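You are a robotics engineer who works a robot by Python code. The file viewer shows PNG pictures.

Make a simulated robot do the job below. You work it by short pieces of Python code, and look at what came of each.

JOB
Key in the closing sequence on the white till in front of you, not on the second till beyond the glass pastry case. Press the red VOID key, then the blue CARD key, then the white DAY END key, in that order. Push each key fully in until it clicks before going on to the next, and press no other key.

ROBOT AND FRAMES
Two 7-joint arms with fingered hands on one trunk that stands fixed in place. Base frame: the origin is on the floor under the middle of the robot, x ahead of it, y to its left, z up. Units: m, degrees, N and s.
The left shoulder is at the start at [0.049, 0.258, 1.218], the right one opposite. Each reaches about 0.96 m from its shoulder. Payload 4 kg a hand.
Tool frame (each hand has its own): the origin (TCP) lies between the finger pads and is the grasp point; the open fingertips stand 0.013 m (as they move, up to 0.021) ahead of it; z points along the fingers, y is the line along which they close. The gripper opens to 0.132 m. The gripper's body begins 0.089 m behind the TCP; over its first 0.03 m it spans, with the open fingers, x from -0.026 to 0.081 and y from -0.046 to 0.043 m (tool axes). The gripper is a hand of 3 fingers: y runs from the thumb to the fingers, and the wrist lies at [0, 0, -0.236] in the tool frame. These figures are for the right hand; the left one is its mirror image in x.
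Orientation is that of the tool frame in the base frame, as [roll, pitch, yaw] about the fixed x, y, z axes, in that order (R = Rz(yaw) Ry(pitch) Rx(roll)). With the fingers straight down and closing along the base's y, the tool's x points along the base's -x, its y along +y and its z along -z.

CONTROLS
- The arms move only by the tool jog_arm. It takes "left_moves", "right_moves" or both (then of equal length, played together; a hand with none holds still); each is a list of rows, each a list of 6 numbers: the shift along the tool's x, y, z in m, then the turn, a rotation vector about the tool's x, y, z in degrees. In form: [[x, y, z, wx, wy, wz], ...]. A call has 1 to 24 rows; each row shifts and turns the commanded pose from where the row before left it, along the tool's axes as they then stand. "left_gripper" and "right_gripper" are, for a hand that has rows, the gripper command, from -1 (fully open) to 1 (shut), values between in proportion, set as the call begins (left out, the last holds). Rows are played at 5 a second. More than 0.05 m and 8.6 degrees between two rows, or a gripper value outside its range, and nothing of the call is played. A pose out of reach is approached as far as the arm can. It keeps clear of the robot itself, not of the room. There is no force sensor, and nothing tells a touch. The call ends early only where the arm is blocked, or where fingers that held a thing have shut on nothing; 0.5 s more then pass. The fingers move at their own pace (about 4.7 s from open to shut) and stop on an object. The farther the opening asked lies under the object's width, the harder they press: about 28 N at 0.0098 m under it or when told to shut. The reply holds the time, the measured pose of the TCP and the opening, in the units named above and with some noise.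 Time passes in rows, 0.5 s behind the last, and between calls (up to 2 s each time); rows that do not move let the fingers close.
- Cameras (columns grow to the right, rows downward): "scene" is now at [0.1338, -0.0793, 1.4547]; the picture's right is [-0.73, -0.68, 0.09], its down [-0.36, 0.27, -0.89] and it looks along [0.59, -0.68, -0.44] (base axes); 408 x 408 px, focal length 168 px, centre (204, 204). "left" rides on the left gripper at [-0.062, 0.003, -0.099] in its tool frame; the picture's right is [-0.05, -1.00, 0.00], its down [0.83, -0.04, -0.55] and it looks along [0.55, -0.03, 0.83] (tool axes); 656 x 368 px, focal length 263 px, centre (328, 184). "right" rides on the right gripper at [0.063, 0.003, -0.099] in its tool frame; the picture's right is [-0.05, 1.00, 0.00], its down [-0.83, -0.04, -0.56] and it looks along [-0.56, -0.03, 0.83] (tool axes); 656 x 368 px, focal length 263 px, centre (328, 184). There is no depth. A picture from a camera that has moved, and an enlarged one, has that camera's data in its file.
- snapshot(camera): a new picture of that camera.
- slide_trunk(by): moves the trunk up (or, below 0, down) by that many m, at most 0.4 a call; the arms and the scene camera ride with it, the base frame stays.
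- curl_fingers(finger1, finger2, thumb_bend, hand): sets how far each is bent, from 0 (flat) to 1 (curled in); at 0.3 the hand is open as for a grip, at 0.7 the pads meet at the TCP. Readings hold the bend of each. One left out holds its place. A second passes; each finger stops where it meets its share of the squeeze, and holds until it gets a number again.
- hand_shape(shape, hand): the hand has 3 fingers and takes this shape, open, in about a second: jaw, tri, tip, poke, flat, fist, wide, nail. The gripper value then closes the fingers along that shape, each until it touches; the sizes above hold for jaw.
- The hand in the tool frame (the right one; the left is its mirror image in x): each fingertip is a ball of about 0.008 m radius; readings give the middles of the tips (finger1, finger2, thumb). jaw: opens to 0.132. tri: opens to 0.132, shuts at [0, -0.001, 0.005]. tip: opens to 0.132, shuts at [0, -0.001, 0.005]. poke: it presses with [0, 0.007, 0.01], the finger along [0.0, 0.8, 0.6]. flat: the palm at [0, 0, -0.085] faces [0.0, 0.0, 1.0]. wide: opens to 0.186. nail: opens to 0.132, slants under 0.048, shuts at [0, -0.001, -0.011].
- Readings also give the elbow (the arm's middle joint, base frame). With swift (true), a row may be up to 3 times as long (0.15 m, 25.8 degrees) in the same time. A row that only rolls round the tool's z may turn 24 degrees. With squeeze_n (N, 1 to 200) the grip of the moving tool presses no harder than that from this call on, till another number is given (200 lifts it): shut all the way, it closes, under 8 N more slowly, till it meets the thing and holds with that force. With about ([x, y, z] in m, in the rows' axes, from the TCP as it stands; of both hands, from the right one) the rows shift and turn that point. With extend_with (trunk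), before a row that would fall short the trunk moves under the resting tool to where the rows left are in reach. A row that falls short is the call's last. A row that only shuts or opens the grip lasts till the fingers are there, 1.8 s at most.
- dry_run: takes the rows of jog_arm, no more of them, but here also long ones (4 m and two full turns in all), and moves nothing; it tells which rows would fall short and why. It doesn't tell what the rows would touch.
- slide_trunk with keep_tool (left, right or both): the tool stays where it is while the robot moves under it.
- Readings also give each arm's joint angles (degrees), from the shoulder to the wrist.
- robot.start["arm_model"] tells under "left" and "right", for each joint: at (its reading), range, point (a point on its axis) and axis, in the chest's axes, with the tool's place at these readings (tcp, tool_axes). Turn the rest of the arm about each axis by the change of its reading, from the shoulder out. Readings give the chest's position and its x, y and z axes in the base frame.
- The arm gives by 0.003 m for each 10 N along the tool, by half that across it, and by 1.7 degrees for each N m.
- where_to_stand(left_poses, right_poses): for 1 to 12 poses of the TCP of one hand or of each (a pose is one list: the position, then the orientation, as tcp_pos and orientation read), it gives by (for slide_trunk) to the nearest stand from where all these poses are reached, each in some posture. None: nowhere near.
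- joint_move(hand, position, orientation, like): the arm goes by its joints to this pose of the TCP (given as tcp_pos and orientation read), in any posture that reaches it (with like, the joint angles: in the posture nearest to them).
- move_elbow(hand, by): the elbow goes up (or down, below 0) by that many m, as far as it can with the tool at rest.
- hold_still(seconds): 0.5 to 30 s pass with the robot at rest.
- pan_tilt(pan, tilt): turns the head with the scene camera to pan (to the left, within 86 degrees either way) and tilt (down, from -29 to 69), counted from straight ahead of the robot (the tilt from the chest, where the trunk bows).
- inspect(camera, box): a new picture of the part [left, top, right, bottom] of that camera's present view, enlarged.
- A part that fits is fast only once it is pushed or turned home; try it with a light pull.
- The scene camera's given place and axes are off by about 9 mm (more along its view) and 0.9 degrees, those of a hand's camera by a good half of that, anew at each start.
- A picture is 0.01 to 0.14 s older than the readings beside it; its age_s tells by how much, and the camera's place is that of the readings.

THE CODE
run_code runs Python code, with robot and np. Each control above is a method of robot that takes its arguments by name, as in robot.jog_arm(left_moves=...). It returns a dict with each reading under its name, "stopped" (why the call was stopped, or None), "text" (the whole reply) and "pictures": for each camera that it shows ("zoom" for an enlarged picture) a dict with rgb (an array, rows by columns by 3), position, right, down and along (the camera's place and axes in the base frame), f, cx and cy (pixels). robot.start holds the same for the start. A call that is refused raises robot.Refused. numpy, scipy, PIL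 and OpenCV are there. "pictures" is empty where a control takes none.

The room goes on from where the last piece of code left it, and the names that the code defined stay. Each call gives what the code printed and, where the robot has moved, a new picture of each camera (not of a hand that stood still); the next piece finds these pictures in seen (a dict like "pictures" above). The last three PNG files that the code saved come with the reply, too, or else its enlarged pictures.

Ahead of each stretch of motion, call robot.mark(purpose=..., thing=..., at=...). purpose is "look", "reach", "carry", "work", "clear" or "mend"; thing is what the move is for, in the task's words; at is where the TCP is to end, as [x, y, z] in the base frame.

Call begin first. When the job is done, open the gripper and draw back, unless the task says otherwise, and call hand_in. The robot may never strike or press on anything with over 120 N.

Request:
begin()

```text
The code runs in /workdir/runs/start0.
clock: 0.0
left_tcp_pos: [0.4894, -0.0323, 1.1816]
left_orientation: [179.9, -0.2, -180.0]
left_width: 0.1319
left_shape: jaw
left_bend: [0.3, 0.3, 0.3]
left_fingertips: [[-0.0124, 0.0739, 0.0051], [0.0116, 0.0739, 0.0045], [0.0004, -0.0751, 0.0041]]
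left_joint angles: [105.7, 12.6, -71.6, 77.4, -85.6, 111.6, -23.0]
left_elbow: [0.3823, 0.303, 1.2772]
right_tcp_pos: [0.3465, -0.3889, 1.192]
right_orientation: [-180.0, -0.1, 179.9]
right_width: 0.1319
right_shape: jaw
right_bend: [0.3, 0.3, 0.3]
right_fingertips: [[0.0118, 0.0748, 0.005], [-0.0123, 0.0744, 0.0051], [0.0, -0.0753, 0.0039]]
right_joint angles: [6.9, 96.3, 30.2, 115.9, -69.8, 113.8, 121.9]
right_elbow: [0.0782, -0.594, 1.2706]
trunk travel left (down, up): [-0.249, 0.213]
chest position: [0.0133, -0.0017, 1.2209]
chest axes: [[0.9927, -0.0002, -0.1204], [0.0004, 1.0, 0.0018], [0.1204, -0.0019, 0.9927]]
head pan, tilt: [-47.0, 21.6]
at 0 s; pictures: scene, right, left
```

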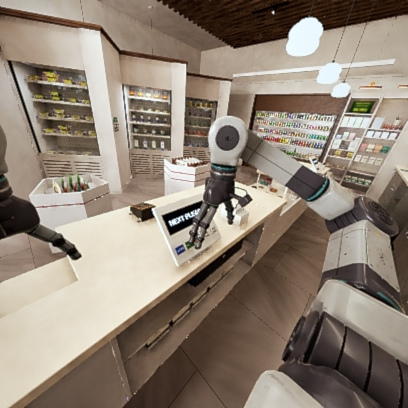

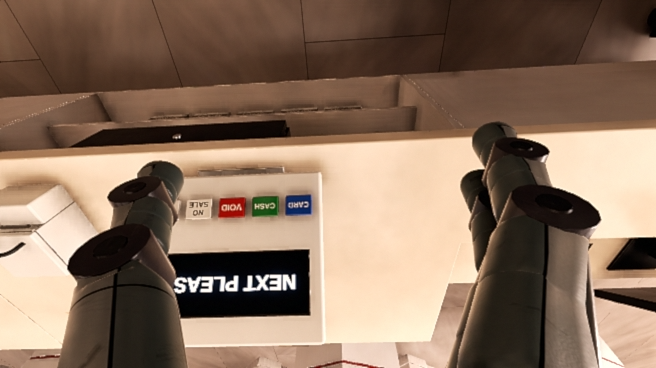

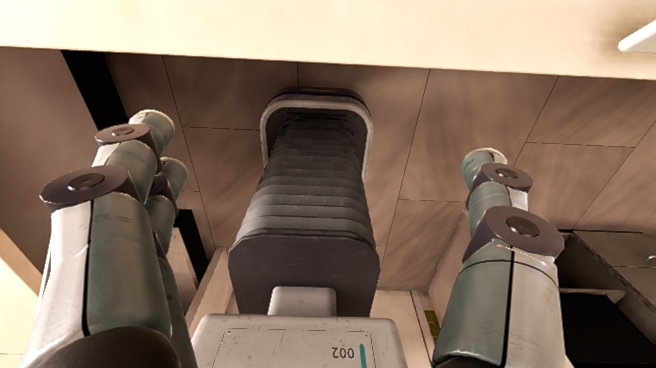

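```python
print(robot.start.keys())
for k,p in robot.start['pictures'].items():
    print(k,{a:b for a,b in p.items() if a!='rgb'})
print(robot.start['arm_model'])
z1=robot.inspect(camera='scene',box=[145,180,245,280])
z2=robot.inspect(camera='right',box=[130,150,350,274])
print(z1['text']);print(z2['text'])
```

```text
dict_keys(['stopped', 'text', 'clock', 'left_tcp_pos', 'left_orientation', 'left_width', 'left_shape', 'left_bend', 'left_fingertips', 'left_joint angles', 'left_elbow', 'right_tcp_pos', 'right_orientation', 'right_width', 'right_shape', 'right_bend', 'right_fingertips', 'right_joint angles', 'right_elbow', 'trunk travel left (down, up)', 'chest position', 'chest axes', 'head pan, tilt', 'pictures', 'arm_model'])
scene {'position': array([ 0.1338, -0.0793,  1.4547]), 'right': array([-0.7257, -0.6825,  0.0867]), 'down': array([-0.3614,  0.271 , -0.8922]), 'along': array([ 0.5854, -0.6788, -0.4433]), 'f': 168.3, 'cx': 204.0, 'cy': 204.0, 'age_s': 0.038}
right {'position': array([ 0.2848, -0.385 ,  1.2904]), 'right': array([0.0525, 0.9986, 0.0011]), 'down': array([ 0.8313, -0.0443,  0.5541]), 'along': array([ 0.5533, -0.0282, -0.8325]), 'f': 263.2, 'cx': 328.0, 'cy': 184.0, 'age_s': 0.027}
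left {'position': array([ 0.5534, -0.0281,  1.2803]), 'right': array([ 5.010e-02, -9.988e-01, -8.000e-04]), 'down': array([-0.8292, -0.0421,  0.5573]), 'along': array([-0.5567, -0.0272, -0.8302]), 'f': 263.2, 'cx': 328.0, 'cy': 184.0, 'age_s': 0.036}
{'left': {'at': [105.73, 12.59, -71.62, 77.37, -85.55, 111.56, -22.97], 'range': [[-66.0, 170.0], [-23.0, 147.0], [-147.0, 147.0], [2.0, 144.0], [-164.0, 164.0], [-115.0, 115.0], [-172.0, 172.0]], 'point': [[0.0359, 0.1869, 0.0002], [0.0359, 0.2604, 0.0001], [0.1315, 0.2826, 0.0273], [0.3582, 0.3053, 0.1022], [0.4238, 0.2165, 0.157], [0.4439, -0.0255, 0.2538], [0.4507, -0.0257, 0.1992]], 'axis': [[-0.0002, -1.0, 0.0018], [-0.2743, 0.0018, 0.9617], [-0.9386, -0.2182, -0.2673], [0.3263, -0.3093, -0.8932], [-0.3147, 0.8555, -0.4112], [0.914, 0.39, 0.1119], [-0.1226, 0.0025, 0.9925]], 'slides': [False, False, False, False, False, False, False], 'tcp': [0.4729, -0.0261, 0.0192], 'tool_axes': [[-0.9925, 0.0002, -0.1226], [0.0005, 1.0, -0.0024], [0.1226, -0.0025, -0.9925]]}, 'right': {'at': [6.93, 96.29, 30.19, 115.9, -69.78, 113.78, 121.91], 'range': [[-66.0, 170.0], [-23.0, 147.0], [-147.0, 147.0], [2.0, 144.0], [-164.0, 164.0], [-115.0, 115.0], [-172.0, 172.0]], 'point': [[0.0358, -0.1824, 0.0009], [0.0358, -0.256, 0.001], [0.0344, -0.3572, 0.0123], [0.0562, -0.5917, 0.0576], [0.1528, -0.5614, 0.1279], [0.3014, -0.3834, 0.2486], [0.3082, -0.3836, 0.194]], 'axis': [[-0.0002, -1.0, 0.0018], [-0.9923, 0.0, -0.1239], [-0.0138, -0.9938, 0.1105], [-0.6054, 0.0963, 0.7901], [0.7219, 0.4844, 0.4942], [-0.5237, 0.8492, -0.0673], [0.1228, -0.0029, -0.9924]], 'slides': [False, False, False, False, False, False, False], 'tcp': [0.3305, -0.3841, 0.0141], 'tool_axes': [[-0.9924, 0.0007, -0.1228], [0.0011, 1.0, -0.0028], [0.1228, -0.0029, -0.9924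]]}}
4.08 times; it has an f, cx and cy of its own
2.97 times; it has an f, cx and cy of its own
at 0 s; pictures: 002_zoom.png, 003_zoom.png
```

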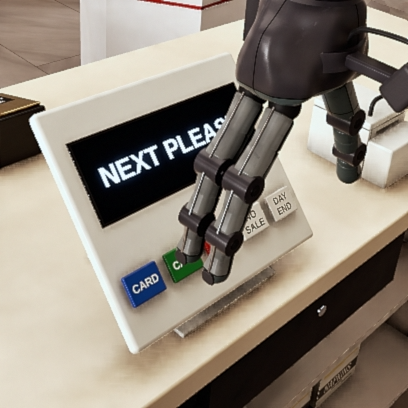

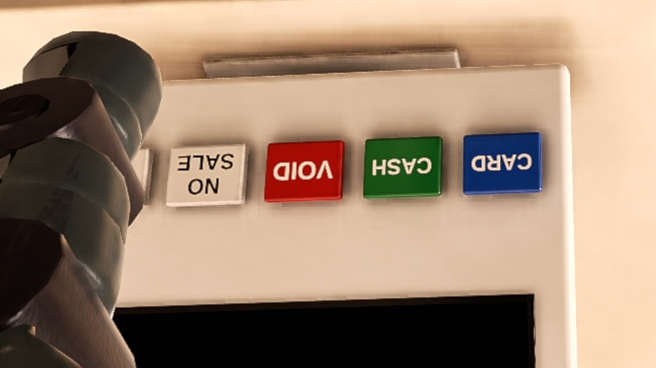

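```python
from PIL import Image
def show(p,name,s=2):
    im=Image.fromarray(p['rgb']); im=im.resize((im.width*s,im.height*s),Image.LANCZOS); im.save(name)
Z1=z1['pictures']['zoom'];Z2=z2['pictures']['zoom']
Z3=robot.inspect(camera='scene',box=[164,214,228,278])['pictures']['zoom']
Z4=robot.inspect(camera='right',box=[100,140,420,368])['pictures']['zoom']
show(Z3,'a.png',3);show(Z4,'b.png',2)
Z5=robot.inspect(camera='scene',box=[200,120,340,260])['pictures']['zoom']
show(Z5,'c.png',2)
for Z in (Z1,Z2,Z3,Z4): print({a:b for a,b in Z.items() if a!='rgb'},Z['rgb'].shape)
```

```text
{'position': array([ 0.1338, -0.0793,  1.4547]), 'right': array([-0.7257, -0.6825,  0.0867]), 'down': array([-0.3614,  0.271 , -0.8922]), 'along': array([ 0.5854, -0.6788, -0.4433]), 'f': 686.5, 'cx': 240.7, 'cy': 97.9, 'age_s': 0.038} (408, 408, 3)
{'position': array([ 0.2848, -0.385 ,  1.2904]), 'right': array([0.0525, 0.9986, 0.0011]), 'down': array([ 0.8313, -0.0443,  0.5541]), 'along': array([ 0.5533, -0.0282, -0.8325]), 'f': 781.0, 'cx': 589.2, 'cy': 100.9, 'age_s': 0.027} (368, 656, 3)
{'position': array([ 0.1338, -0.0793,  1.4547]), 'right': array([-0.7257, -0.6825,  0.0867]), 'down': array([-0.3614,  0.271 , -0.8922]), 'along': array([ 0.5854, -0.6788, -0.4433]), 'f': 1072.6, 'cx': 255.0, 'cy': -63.8, 'age_s': 0.038} (408, 408, 3)
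{'position': array([ 0.2848, -0.385 ,  1.2904]), 'right': array([0.0525, 0.9986, 0.0011]), 'down': array([ 0.8313, -0.0443,  0.5541]), 'along': array([ 0.5533, -0.0282, -0.8325]), 'f': 424.8, 'cx': 437.8, 'cy': 71.0, 'age_s': 0.027} (368, 656, 3)
at 0 s; pictures: a.png, b.png, c.png
```

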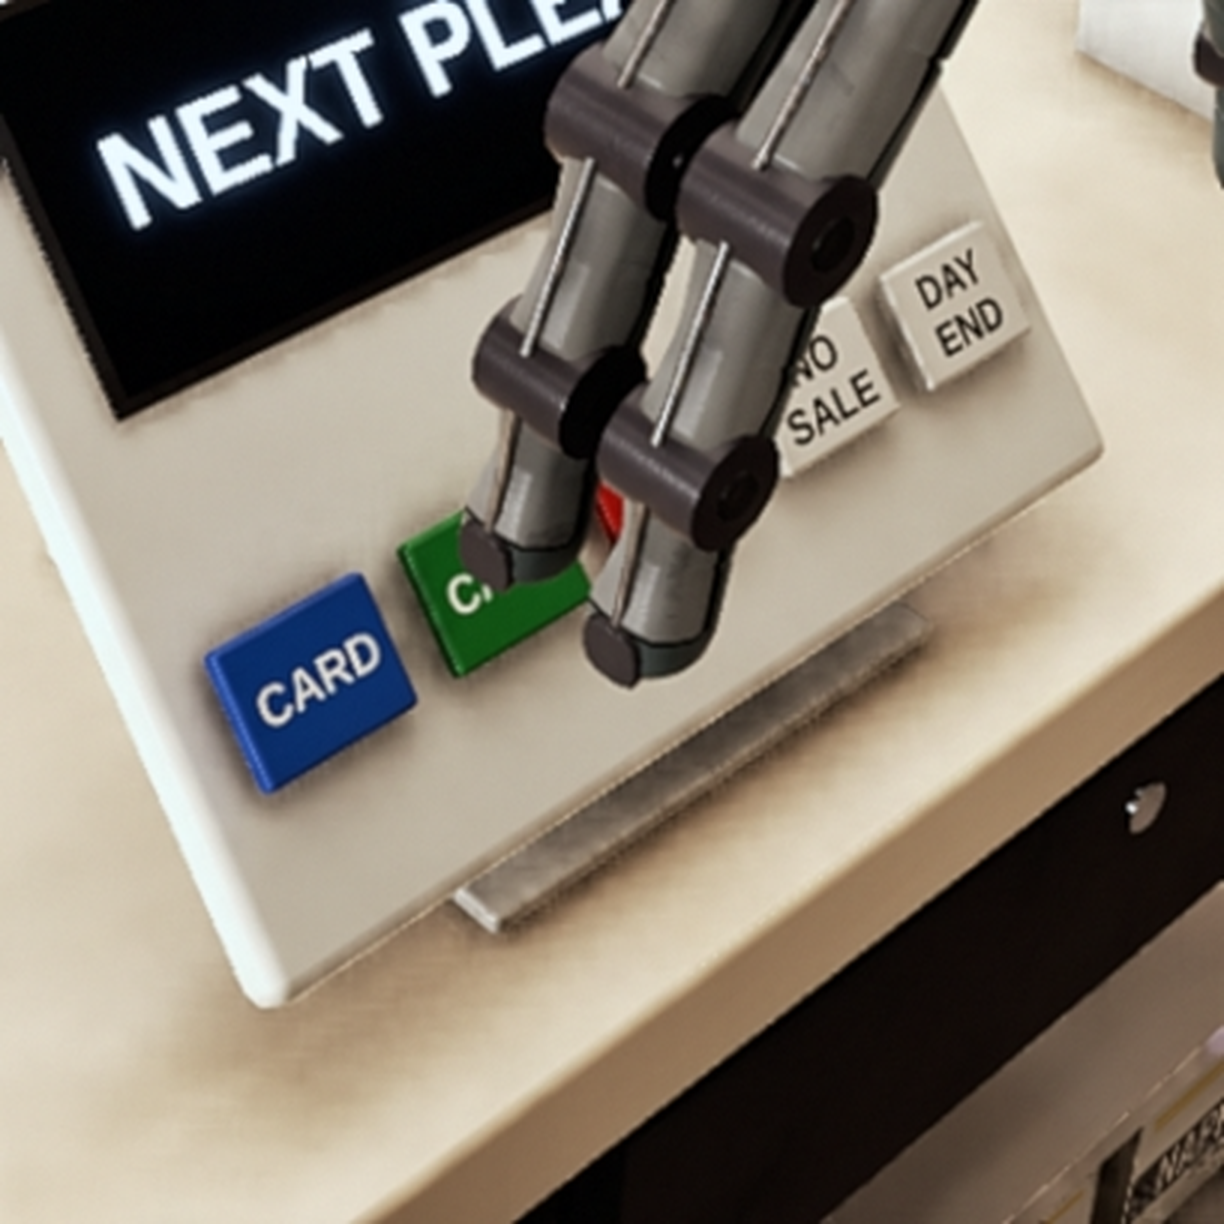

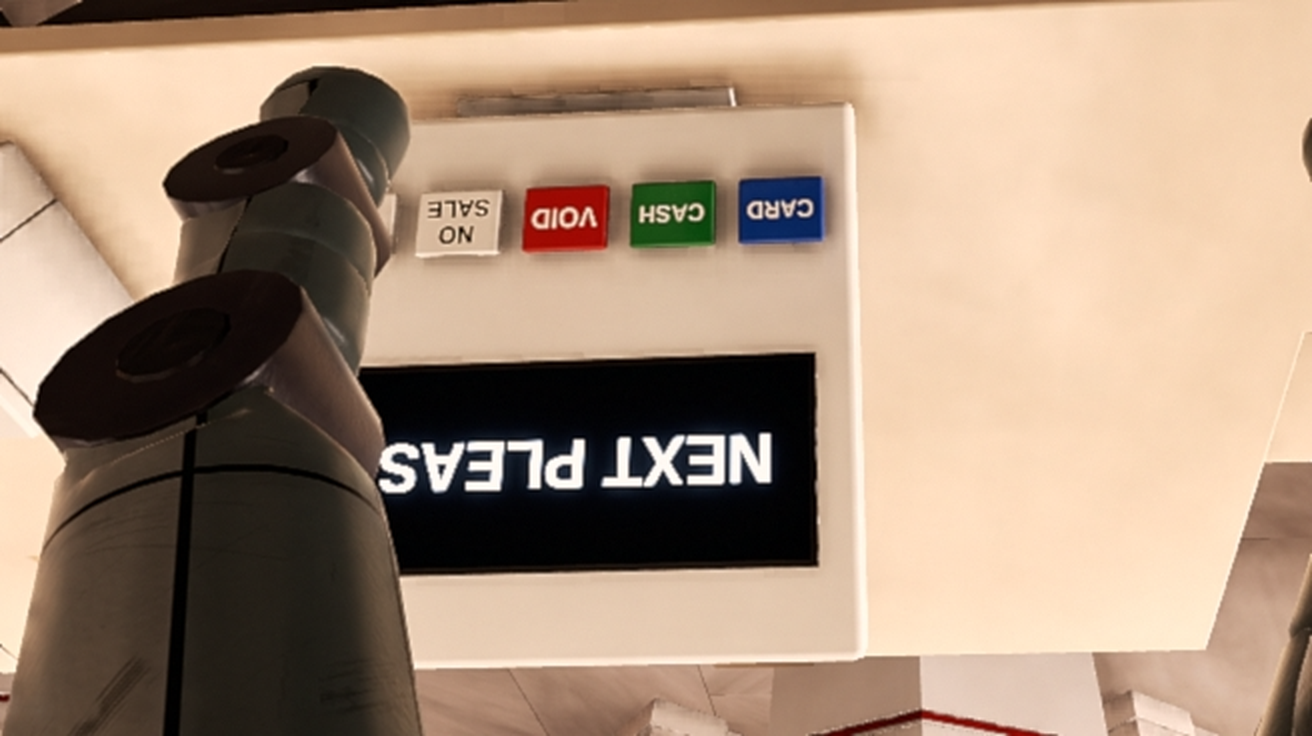

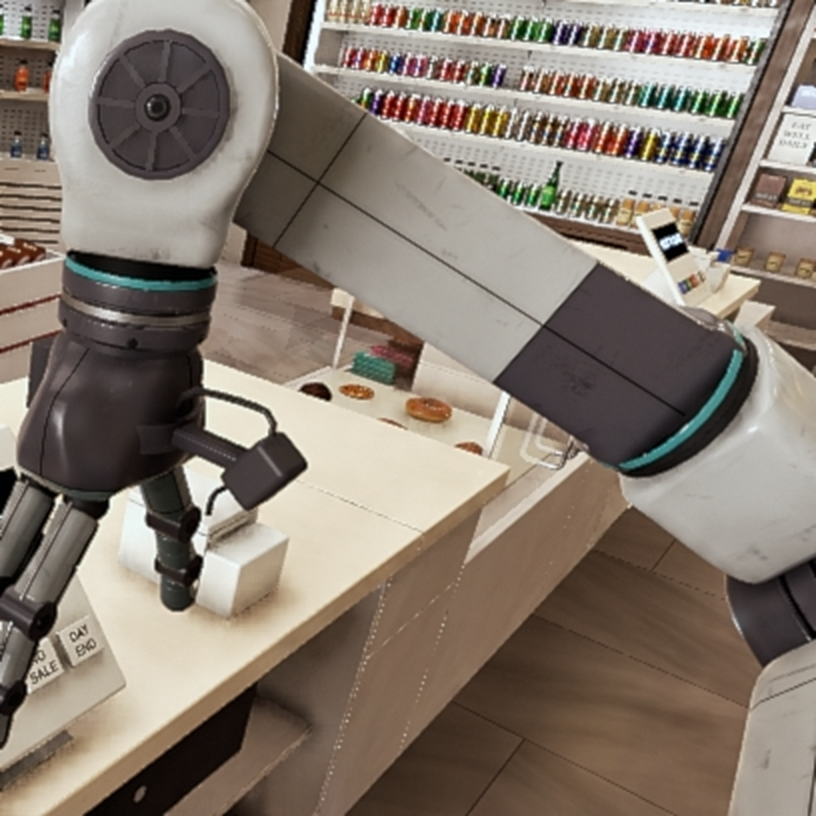

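```python
def ray(P,u,v,s=1):
    u=u/s;v=v/s
    d=P['along']+P['right']*(u-P['cx'])/P['f']+P['down']*(v-P['cy'])/P['f']
    return np.array(P['position']),d/np.linalg.norm(d)
def tri(*rs):
    A=np.zeros((3,3));b=np.zeros(3)
    for o,d in rs:
        M=np.eye(3)-np.outer(d,d);A+=M;b+=M@o
    x=np.linalg.solve(A,b)
    return x,[np.linalg.norm(np.cross(x-o,d)) for o,d in rs]
def proj(P,x,s=1):
    d=np.array(x)-P['position'];z=d@P['along']
    return np.array([P['cx']+P['f']*(d@P['right'])/z,P['cy']+P['f']*(d@P['down'])/z])*s
np.set_printoptions(precision=4,suppress=True)
C={'card':((Z3,312,681,3),(781,209)),'cTL':((Z3,208,657,3),(823,241)),'cTR':((Z3,358,574,3),(739,243)),'cBL':((Z3,268,793,3),(821,177)),'cBR':((Z3,416,703,3),(740,180)),
'sBL':((Z3,119,420,3),(816,352)),'sTL':((Z1,66,144,1),(818,566)),'pBL':((Z3,272,995,3),(851,103)),'pTL':((Z1,34,117,1),(865,657)),
'nBR':((Z3,898,405,3),(421,192)),'nBL':((Z3,789,474,3),(502,190)),'nTR':((Z3,846,297,3),(416,256)),'fL':((Z3,497,922,3),(733,86)),'fR':((Z3,930,628,3),(460,98))}
X={}
for k,(a,b) in C.items():
    x,e=tri(ray(*a),ray(Z4,*b,2));X[k]=x;print(k,x,np.array(e))
for a,b in(('sBL','sTL'),('pBL','pTL'),('cBL','cTL')):
    d=X[b]-X[a];print(d,np.linalg.norm(d),np.degrees(np.arctan2(d[2],d[0])))
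from scipy.spatial.transform import Rotation as Rot
s=robot.start
R0=Rot.from_euler('xyz',s['right_orientation'],degrees=True).as_matrix()
for t in s['right_fingertips']:
    w=np.array(s['right_tcp_pos'])+R0@t
    print(w,proj(Z3,w,3),proj(Z1,w),proj(Z4,w,2),proj(s['pictures']['right'],w))
```

```text
card [ 0.5553 -0.4468  0.9494] [0.0044 0.0044]
cTL [ 0.5668 -0.4259  0.9613] [0.0037 0.0037]
cTR [ 0.5665 -0.4687  0.961 ] [0.004 0.004]
cBL [ 0.5444 -0.4258  0.9376] [0.0042 0.0042]
cBR [ 0.5428 -0.4673  0.9395] [0.0043 0.0043]
sBL [ 0.607  -0.4314  0.999 ] [0.004 0.004]
sTL [ 0.6755 -0.4333  1.0691] [0.0034 0.0034]
pBL [ 0.5196 -0.4087  0.9081] [0.0052 0.0052]
pTL [ 0.7016 -0.4123  1.0978] [0.0031 0.0031]
nBR [ 0.5358 -0.6268  0.9489] [0.0051 0.0051]
nBL [ 0.5386 -0.5878  0.9453] [0.0044 0.0044]
nTR [ 0.5625 -0.6321  0.9659] [0.0042 0.0042]
fL [ 0.5176 -0.4739  0.8869] [0.0049 0.0049]
fR [ 0.5113 -0.6198  0.8963] [0.0045 0.0045]
[ 0.0686 -0.002   0.07  ] 0.09801996166116479 45.61382371289054
[ 0.182  -0.0036  0.1896] 0.26287478906371675 46.17931310892978
[ 0.0224 -0.      0.0237] 0.03263978936891948 46.66327869235909
[ 0.3348 -0.3141  1.187 ] [693.015  642.5016] [225.3424 275.8083] [1433.18     -1.2554] [500.7343 139.6205]
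[ 0.3589 -0.3145  1.1869] [560.6285 544.8131] [197.0985 254.967 ] [1378.8058  149.6901] [483.8895 186.3823]
[ 0.3464 -0.4642  1.1881] [1309.8739  170.893 ] [356.9459 175.1932] [344.2024 128.0132] [163.3768 179.667 ]
at 0 s; pictures: none, as the robot has not moved
```

```python
robot.mark(purpose='reach',thing='red VOID key',at=[0.55,-0.555,0.95])
r=robot.hand_shape(shape='poke',hand='right')
print(r['text'])
def pose(r):
    return np.array(r['right_tcp_pos']),Rot.from_euler('xyz',r['right_orientation'],degrees=True).as_matrix()
from scipy.spatial.transform import Slerp
def rows_from(p0,R0,poses):
    rows=[];p,R=p0,R0
    for q,Q in poses:
        rows.append(list(R.T@(q-p))+list(Rot.from_matrix(R.T@Q).as_rotvec(degrees=True)));p,R=q,Q
    return [[float(v) for v in w] for w in rows]
def line(p0,R0,p1,R1,n,ease=True):
    sl=Slerp([0,1],Rot.from_matrix([R0,R1]));out=[]
    for i in range(1,n+1):
        t=i/n
        if ease:t=0.5*t+0.5*(3*t*t-2*t**3)
        t=min(t,1)
        out.append((p0+(p1-p0)*t,sl(t).as_matrix()))
    return out
a=np.radians(45)
dz=np.array([np.sin(a),0,-np.cos(a)]);dy=np.array([0,1.,0]);Rp=np.column_stack([np.cross(dy,dz),dy,dz])
p0,R0=pose(r)
V=np.array([0.55,-0.555,0.95])
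ps=[(V-0.08*dz,Rp),(V,Rp),(V+[0,.108,0],Rp),(V-[0,.108,0],Rp)]
print(robot.dry_run(right_moves=rows_from(p0,R0,ps))['text'])
```

```text
clock: 1.6
left_tcp_pos: [0.4893, -0.0318, 1.1812]
left_orientation: [179.9, -0.2, -180.0]
left_width: 0.1319
left_shape: jaw
left_bend: [0.3, 0.3, 0.3]
left_fingertips: [[-0.0124, 0.0739, 0.0051], [0.0116, 0.0739, 0.0045], [0.0004, -0.0751, 0.0041]]
left_joint angles: [105.7, 12.6, -71.7, 77.4, -85.5, 111.6, -23.0]
left_elbow: [0.3823, 0.303, 1.2772]
right_tcp_pos: [0.3467, -0.3885, 1.1925]
right_orientation: [179.9, -0.1, -180.0]
right_width: 0.0
right_shape: poke
right_bend: [0.72, 0.72, 1.0]
right_fingertips: [[0.0119, 0.0179, -0.0175], [-0.0116, 0.0171, -0.0182], [-0.0002, 0.0265, -0.0151]]
right_joint angles: [6.9, 96.4, 30.2, 115.8, -69.6, 113.7, 121.9]
right_elbow: [0.0782, -0.594, 1.2706]
trunk travel left (down, up): [-0.249, 0.213]
chest position: [0.0133, -0.0017, 1.2209]
chest axes: [[0.9927, 0.0002, -0.1204], [0.0, 1.0, 0.0018], [0.1204, -0.0018, 0.9927]]
head pan, tilt: [-47.0, 21.6]
every row is in reach
right fingertips at the last pose, as now bent (base frame): [[0.528, -0.645, 0.956], [0.545, -0.645, 0.973], [0.539, -0.636, 0.963]]
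at 2 s; pictures: scene, right
```

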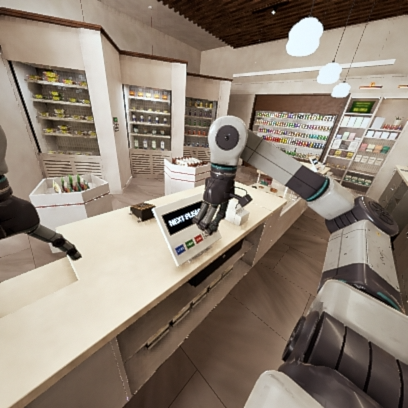

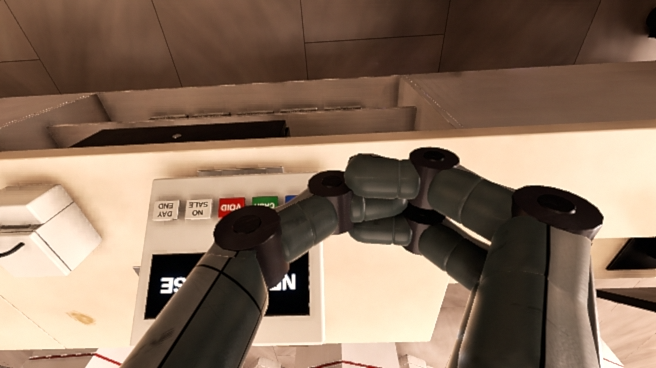

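```python
q=robot.snapshot(camera='right');print(q.keys());print(q['text'])
Z6=robot.inspect(camera='scene',box=[164,194,244,274])['pictures']['zoom']
Z7=robot.inspect(camera='right',box=[130,130,490,332])['pictures']['zoom']
show(Z6,'a.png',3);show(Z7,'b.png',2)
```

```text
dict_keys(['stopped', 'text', 'taken', 'pictures'])
taken
at 2 s; pictures: a.png, b.png
```

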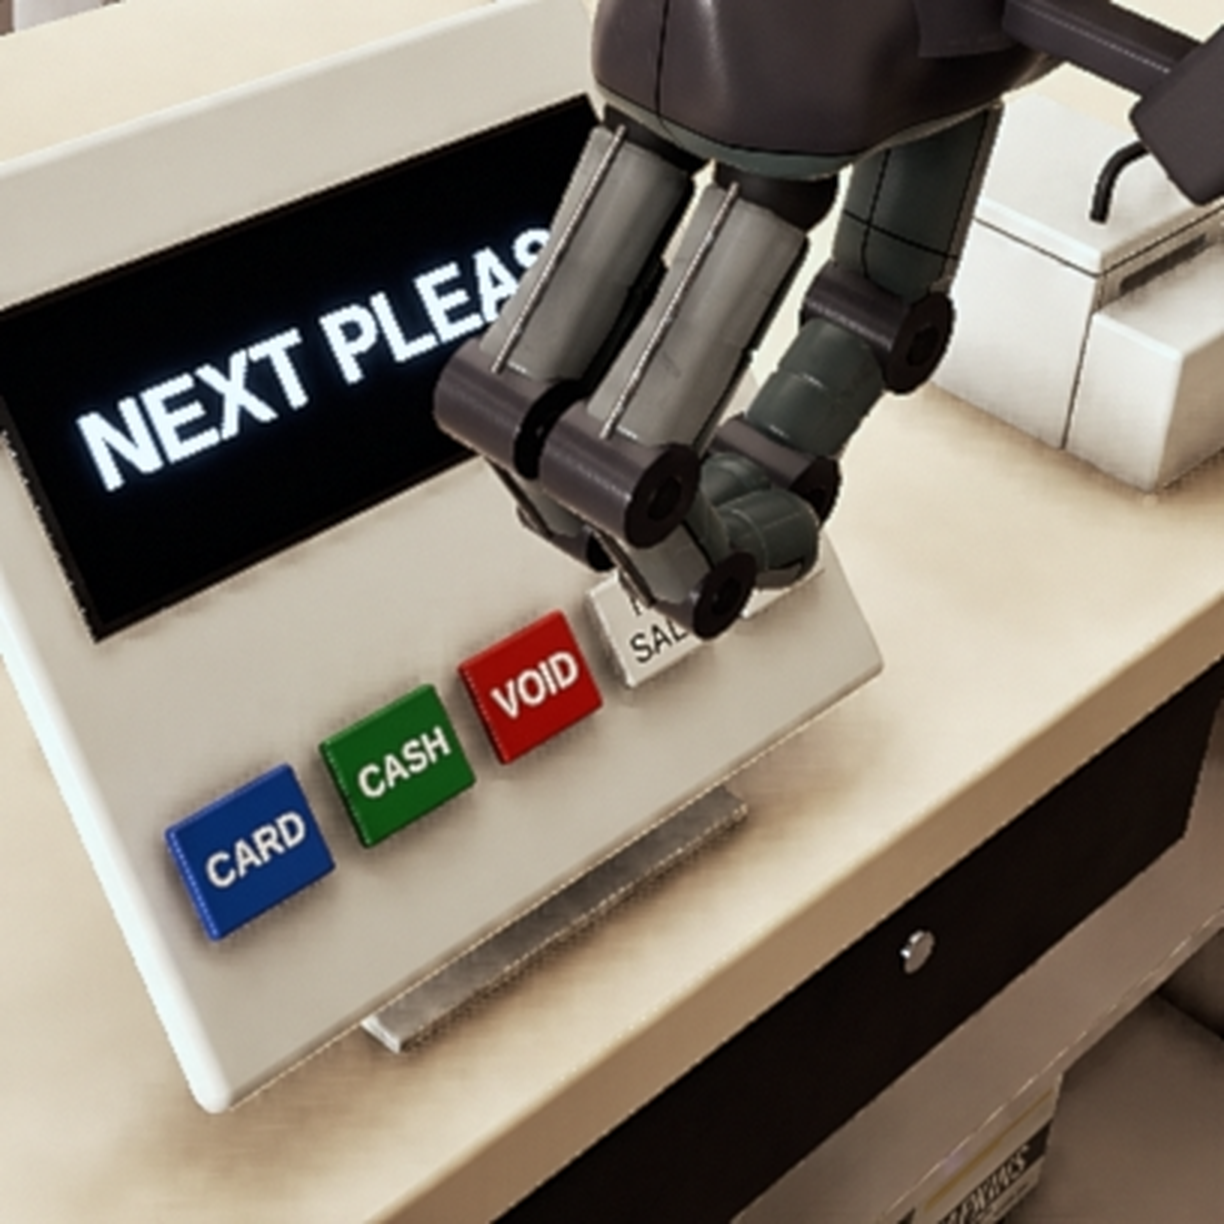

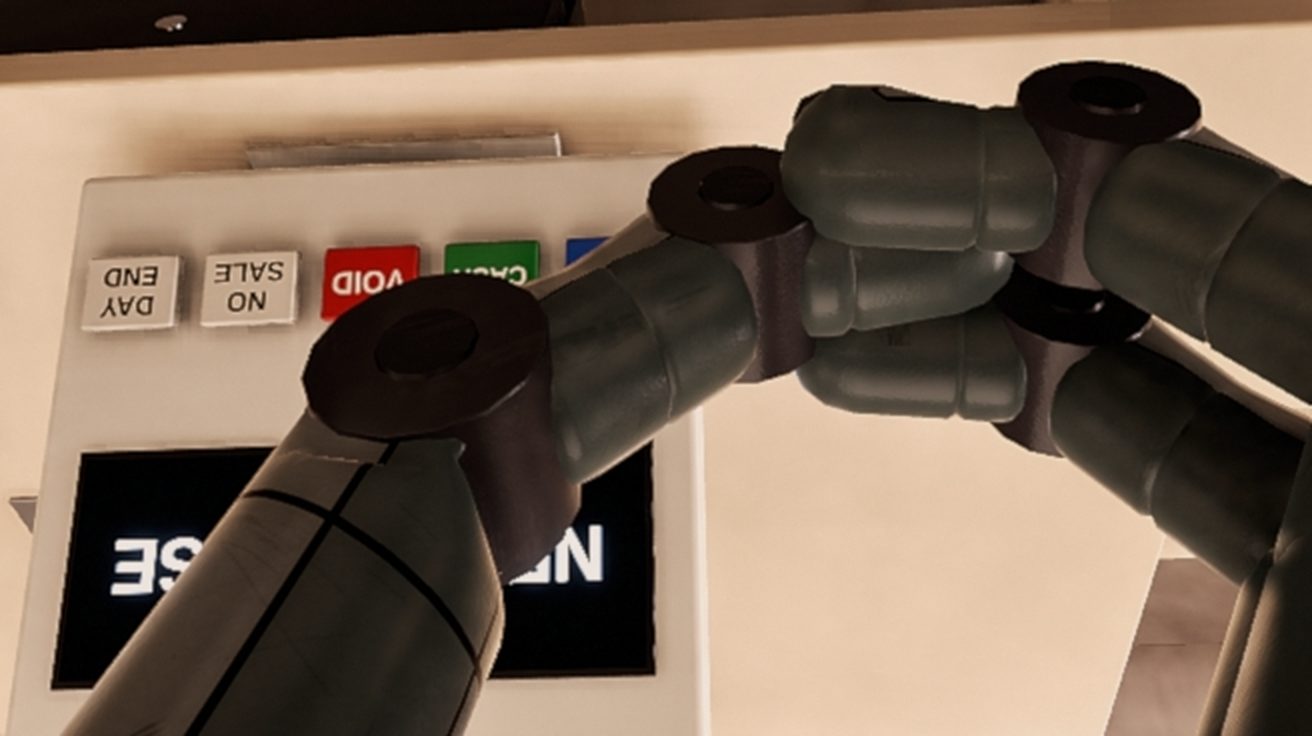

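```python
print(tri(ray(Z6,533,686,3),ray(Z4,565,218,2)))
V=np.array([0.550,-0.554,0.952])
robot.mark(purpose='reach',thing='red VOID key',at=list(map(float,V-0.09*dz)))
ps=line(p0,R0,V-0.09*dz,Rp,11)
r=robot.jog_arm(right_moves=rows_from(p0,R0,ps))
def rep(r):
    print({k:r[k] for k in r if k.startswith('right') or k in('stopped','clock')})
print(r['text'])
```

```text
(array([ 0.5539, -0.5578,  0.951 ]), [np.float64(0.004379564852518701), np.float64(0.00437956485251842)])
clock: 5.0
left_tcp_pos: [0.4893, -0.032, 1.1812]
left_orientation: [179.9, -0.2, -180.0]
left_width: 0.1319
left_shape: jaw
left_bend: [0.3, 0.3, 0.3]
left_fingertips: [[-0.0124, 0.0739, 0.0051], [0.0116, 0.0739, 0.0045], [0.0004, -0.0751, 0.0041]]
left_joint angles: [105.7, 12.6, -71.7, 77.3, -85.6, 111.6, -23.1]
left_elbow: [0.3823, 0.303, 1.2772]
right_tcp_pos: [0.4876, -0.555, 1.0166]
right_orientation: [-179.9, 45.2, -179.9]
right_width: 0.0
right_shape: poke
right_bend: [0.72, 0.72, 1.0]
right_fingertips: [[0.0121, 0.0182, -0.0213], [-0.0126, 0.0179, -0.0212], [0.0002, 0.0252, -0.0189]]
right_joint angles: [-13.4, 45.1, 48.5, 114.0, -115.9, 76.7, 78.3]
right_elbow: [-0.0065, -0.5133, 0.9991]
right joints allow a turn about the tool's z of: [130.0, -260.0]
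trunk travel left (down, up): [-0.249, 0.213]
chest position: [0.0129, -0.0019, 1.2211]
chest axes: [[0.9928, 0.0002, -0.1199], [0.0, 1.0, 0.0019], [0.1199, -0.0019, 0.9928]]
head pan, tilt: [-47.0, 21.6]
at 5 s; pictures: scene, right
```

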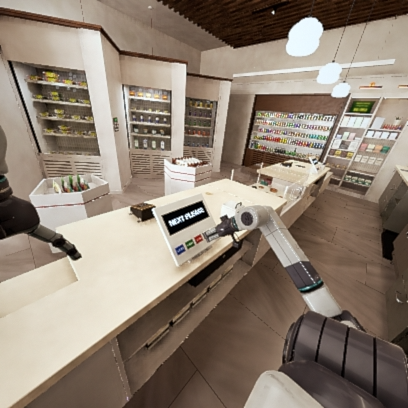

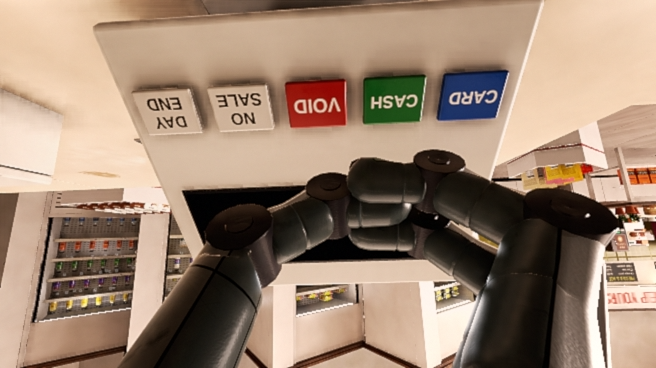

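```python
H1=seen['right']
Z8=robot.inspect(camera='right',box=[110,0,530,236])['pictures']['zoom']
robot.mark(purpose='mend',thing='pressing finger for the red VOID key',at=list(map(float,V-0.09*dz)))
r=robot.curl_fingers(thumb_bend=0.55,hand='right')
rep(r)
show(Z8,'a.png',2)
```

```text
{'stopped': None, 'clock': 6.3, 'right_tcp_pos': [0.4876, -0.5551, 1.0164], 'right_orientation': [-180.0, 45.2, -180.0], 'right_width': 0.0, 'right_shape': 'fingers', 'right_bend': [0.75, 0.75, 0.93], 'right_fingertips': [[0.0116, 0.0152, -0.0239], [-0.0123, 0.0155, -0.0238], [0.0001, 0.021, -0.0245]], 'right_joint angles': [-13.4, 45.1, 48.5, 113.9, -115.9, 76.7, 78.3], 'right_elbow': [-0.0084, -0.5167, 1.0002]}
at 6 s; pictures: scene, a.png
```

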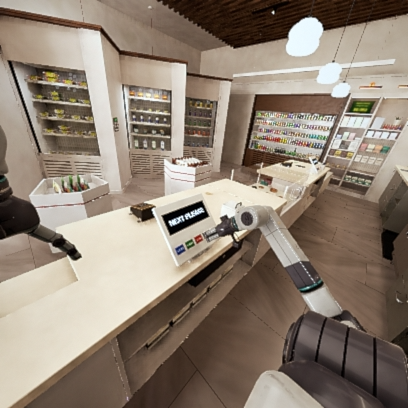

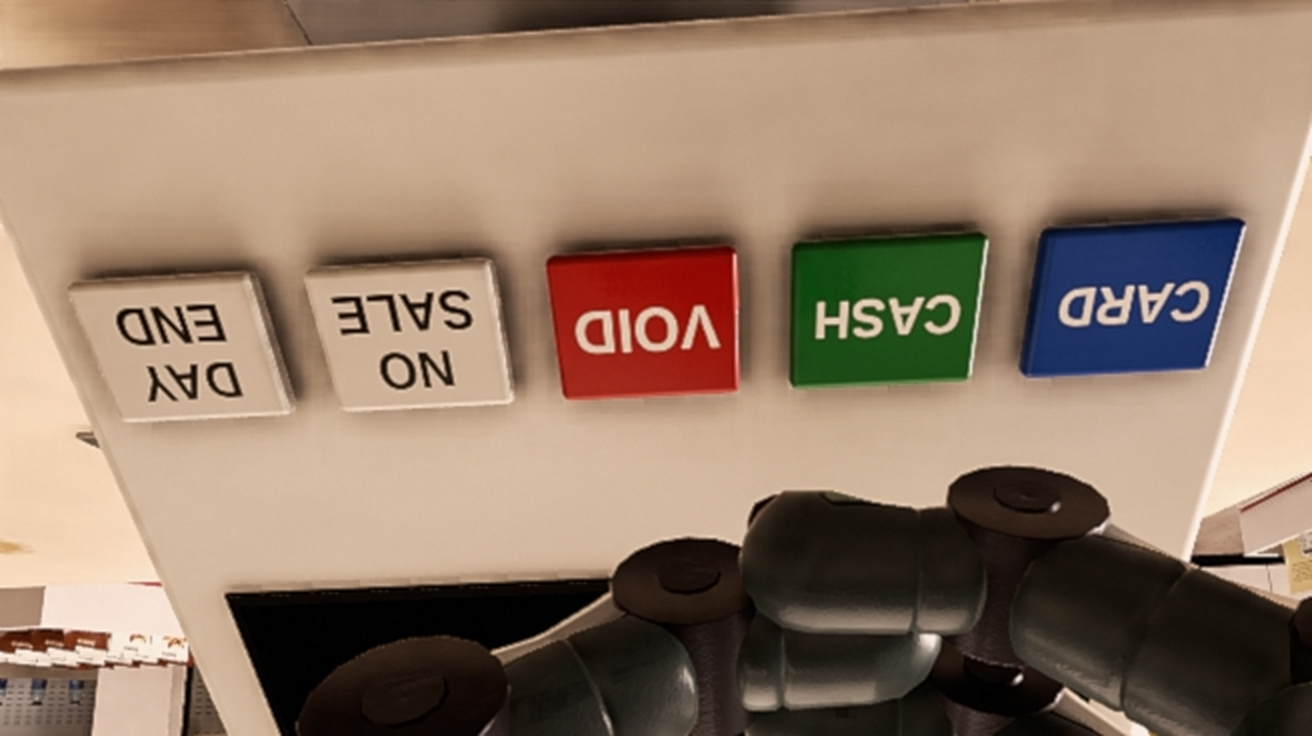

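```python
print(r['text'])
Z9=robot.inspect(camera='right',box=[190,100,630,347])['pictures']['zoom']
Z10=robot.inspect(camera='scene',box=[185,200,249,264])['pictures']['zoom']
show(Z9,'a.png',2);show(Z10,'b.png',3)
# corners: Z8 (x2) vs Z2 (x1) / Z7 (x2)
K={'card':([(1040,230),(1246,219),(1207,369),(1023,377)],(Z2,1,[(464,136),(541,132),(542,191),(463,194)])),
'cash':([(792,243),(989,233),(971,380),(791,388)],(Z2,1,[(366,140),(442,137),(440,195),(363,198)])),
'void':([(547,257),(736,247),(738,390),(564,399)],(Z2,1,[(268,144),(344,141),(341,199),(264,202)])),
'day':([(68,284),(250,273),(290,413),(124,421)],(Z7,2,[(91,259),(179,256),(173,326),(81,330)]))}
KC={}
for k,(a,(Z,s_,b)) in K.items():
    xs=[]
    for u,v in zip(a,b):
        x,e=tri(ray(Z8,*u,2),ray(Z,*v,s_));xs.append(x);print(k,x,np.array(e))
    KC[k]=np.array(xs);print('  centre',np.mean(xs,0))
```

```text
clock: 6.3
left_tcp_pos: [0.4893, -0.0321, 1.1812]
left_orientation: [179.9, -0.2, -180.0]
left_width: 0.1319
left_shape: jaw
left_bend: [0.3, 0.3, 0.3]
left_fingertips: [[-0.0124, 0.0739, 0.0051], [0.0116, 0.0739, 0.0045], [0.0004, -0.0751, 0.0041]]
left_joint angles: [105.7, 12.6, -71.7, 77.3, -85.6, 111.6, -23.1]
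left_elbow: [0.3823, 0.303, 1.2772]
right_tcp_pos: [0.4876, -0.5551, 1.0164]
right_orientation: [-180.0, 45.2, -180.0]
right_width: 0.0
right_shape: fingers
right_bend: [0.75, 0.75, 0.93]
right_fingertips: [[0.0116, 0.0152, -0.0239], [-0.0123, 0.0155, -0.0238], [0.0001, 0.021, -0.0245]]
right_joint angles: [-13.4, 45.1, 48.5, 113.9, -115.9, 76.7, 78.3]
right_elbow: [-0.0084, -0.5167, 1.0002]
trunk travel left (down, up): [-0.249, 0.213]
chest position: [0.0129, -0.0019, 1.2211]
chest axes: [[0.9928, 0.0002, -0.1199], [0.0, 1.0, 0.002], [0.1199, -0.002, 0.9928]]
head pan, tilt: [-47.0, 21.6]
card [ 0.5429 -0.4697  0.9335] [0.0009 0.0009]
card [ 0.5408 -0.4254  0.9354] [0.0005 0.0005]
card [ 0.5621 -0.4255  0.9613] [0.0007 0.0007]
card [ 0.5626 -0.4695  0.9606] [0.0008 0.0008]
  centre [ 0.5521 -0.4475  0.9477]
cash [ 0.543  -0.526   0.9332] [0.0011 0.0011]
cash [ 0.542  -0.4818  0.9344] [0.0006 0.0006]
cash [ 0.5625 -0.4822  0.9608] [0.0008 0.0008]
cash [ 0.5633 -0.5259  0.9599] [0.0012 0.0012]
  centre [ 0.5527 -0.504   0.9471]
void [ 0.5423 -0.5825  0.9339] [0.0012 0.0012]
void [ 0.5431 -0.5388  0.9333] [0.0012 0.0012]
void [ 0.564  -0.5388  0.9593] [0.0014 0.0014]
void [ 0.5633 -0.5822  0.9597] [0.0016 0.0016]
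  centre [ 0.5532 -0.5606  0.9465]
day [ 0.5389 -0.692   0.9369] [0.0014 0.0014]
day [ 0.5411 -0.6516  0.935 ] [0.0009 0.0009]
day [ 0.5617 -0.6505  0.9609] [0.0016 0.0016]
day [ 0.5609 -0.6923  0.9614] [0.0014 0.0014]
  centre [ 0.5506 -0.6716  0.9485]
at 6 s; pictures: a.png, b.png
```

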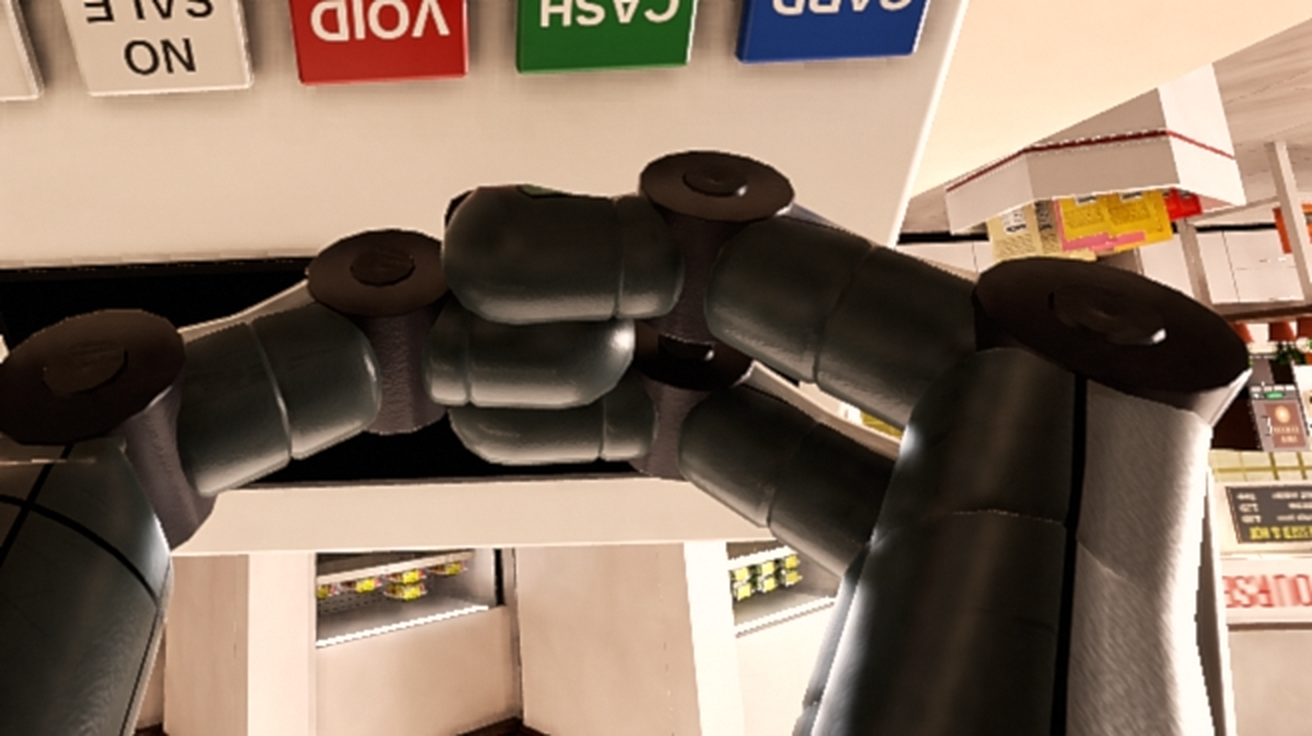

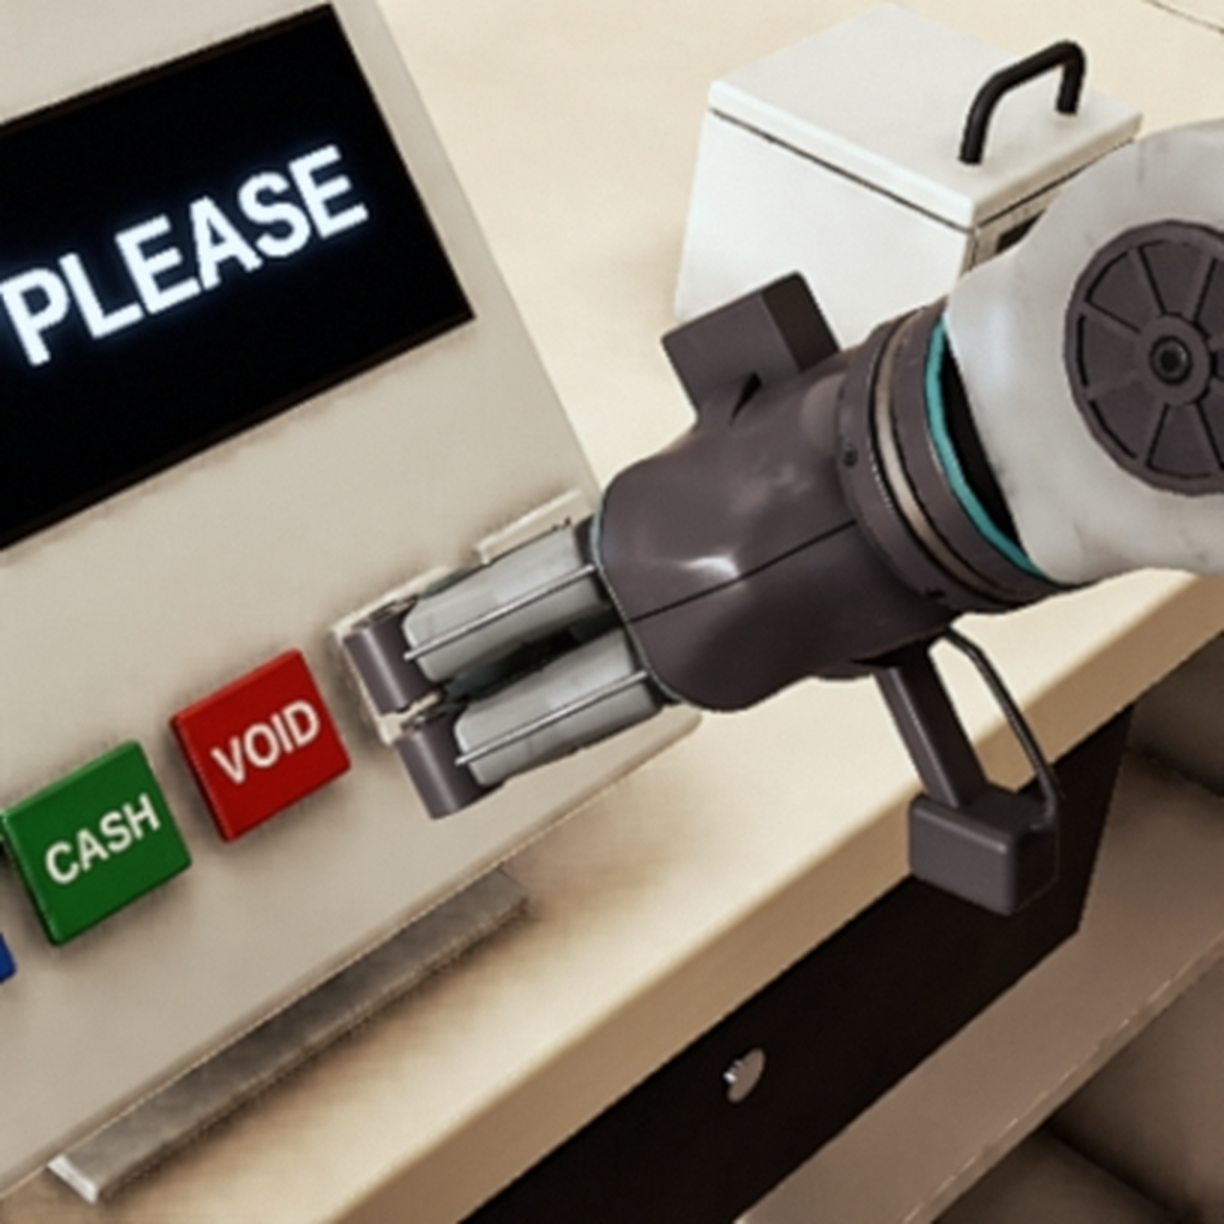

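```python
r=robot.curl_fingers(finger1=0.5,thumb_bend=0.95,hand='right')
rep(r)
q=robot.snapshot(camera='right')['pictures']['right'];show(q,'a.png',2)
Z10=robot.inspect(camera='scene',box=[175,200,239,264])['pictures']['zoom'];show(Z10,'b.png',3)
```

```text
{'stopped': None, 'clock': 7.2, 'right_tcp_pos': [0.4876, -0.5551, 1.0164], 'right_orientation': [-180.0, 45.2, -180.0], 'right_width': 0.0, 'right_shape': 'fingers', 'right_bend': [0.75, 0.74, 0.96], 'right_fingertips': [[0.0121, 0.0129, -0.0216], [-0.0121, 0.0149, -0.0241], [-0.0001, 0.0219, -0.0226]], 'right_joint angles': [-13.4, 45.1, 48.5, 113.9, -115.9, 76.7, 78.3], 'right_elbow': [-0.0084, -0.5167, 1.0002]}
at 7 s; pictures: scene, a.png, b.png
```

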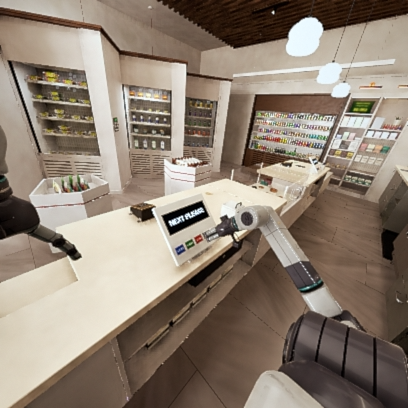

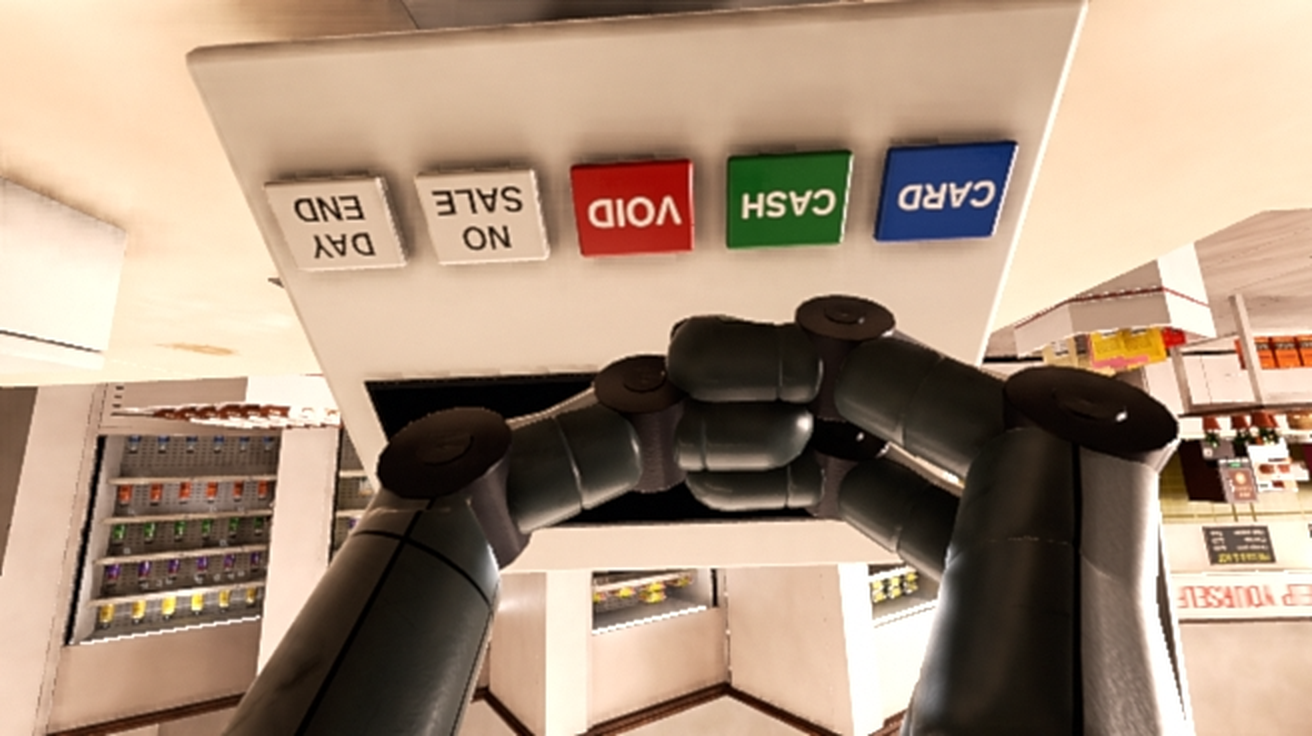

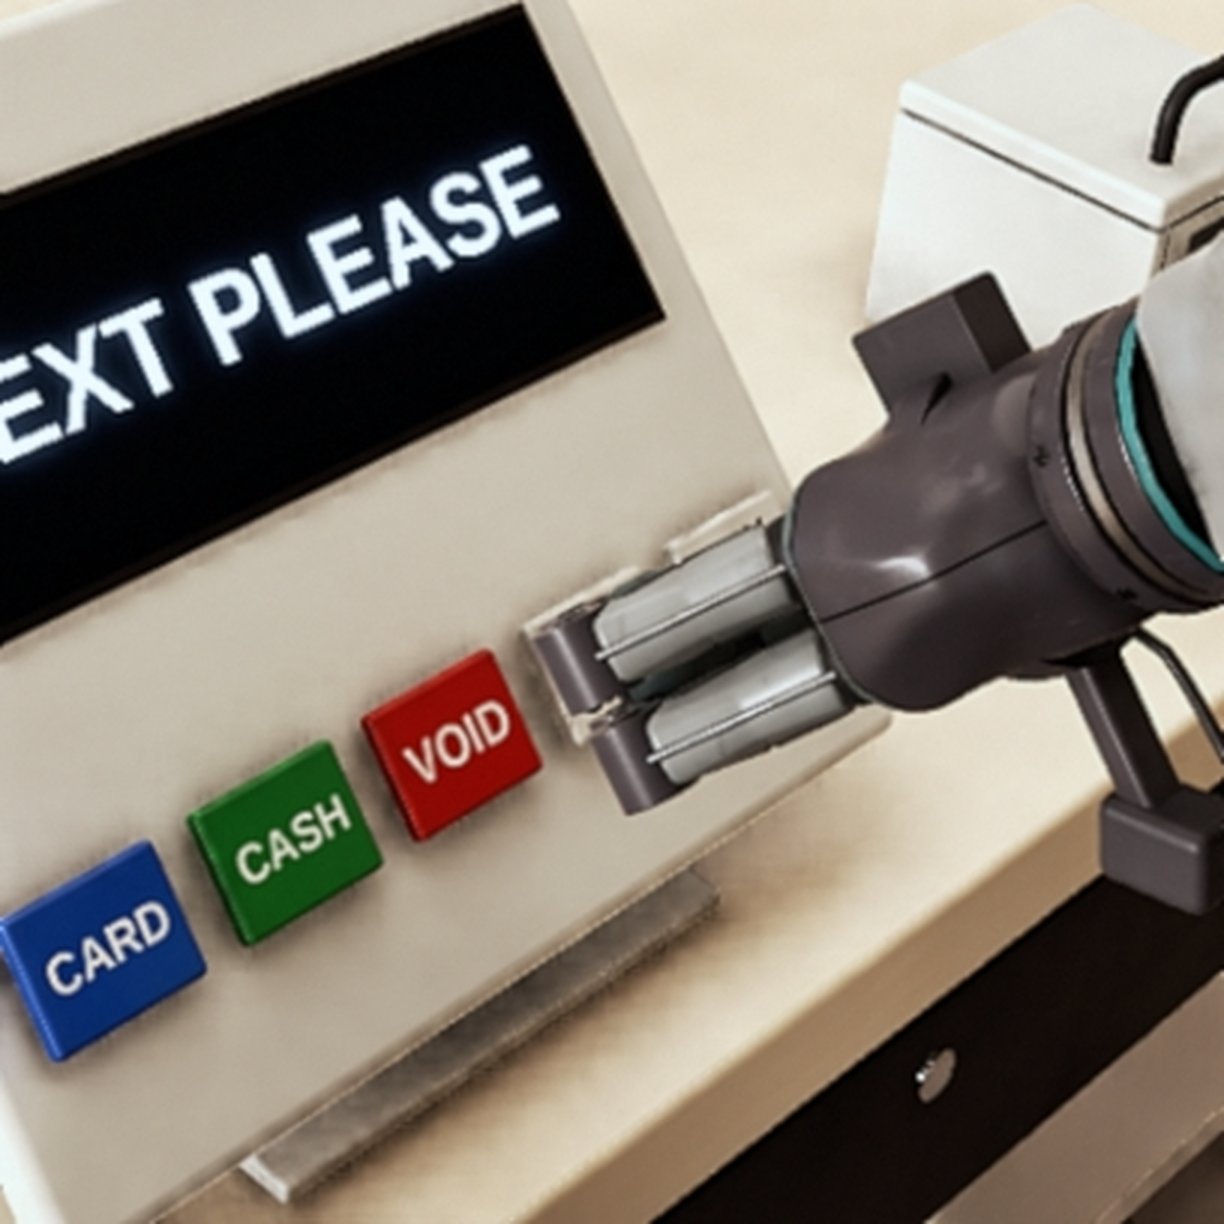

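```python
r=robot.hand_shape(shape='jaw',hand='right')
rep(r)
q=robot.snapshot(camera='right')['pictures']['right'];show(q,'a.png',2)
```

```text
{'stopped': None, 'clock': 8.1, 'right_tcp_pos': [0.4876, -0.5551, 1.0164], 'right_orientation': [-180.0, 45.2, -180.0], 'right_width': 0.1318, 'right_shape': 'jaw', 'right_bend': [0.29, 0.3, 0.3], 'right_fingertips': [[0.0122, 0.074, 0.0057], [-0.0121, 0.0738, 0.0054], [-0.0002, -0.0715, 0.0065]], 'right_joint angles': [-13.4, 45.1, 48.5, 113.9, -115.9, 76.7, 78.3], 'right_elbow': [-0.0084, -0.5167, 1.0002]}
at 8 s; pictures: scene, right, a.png
```

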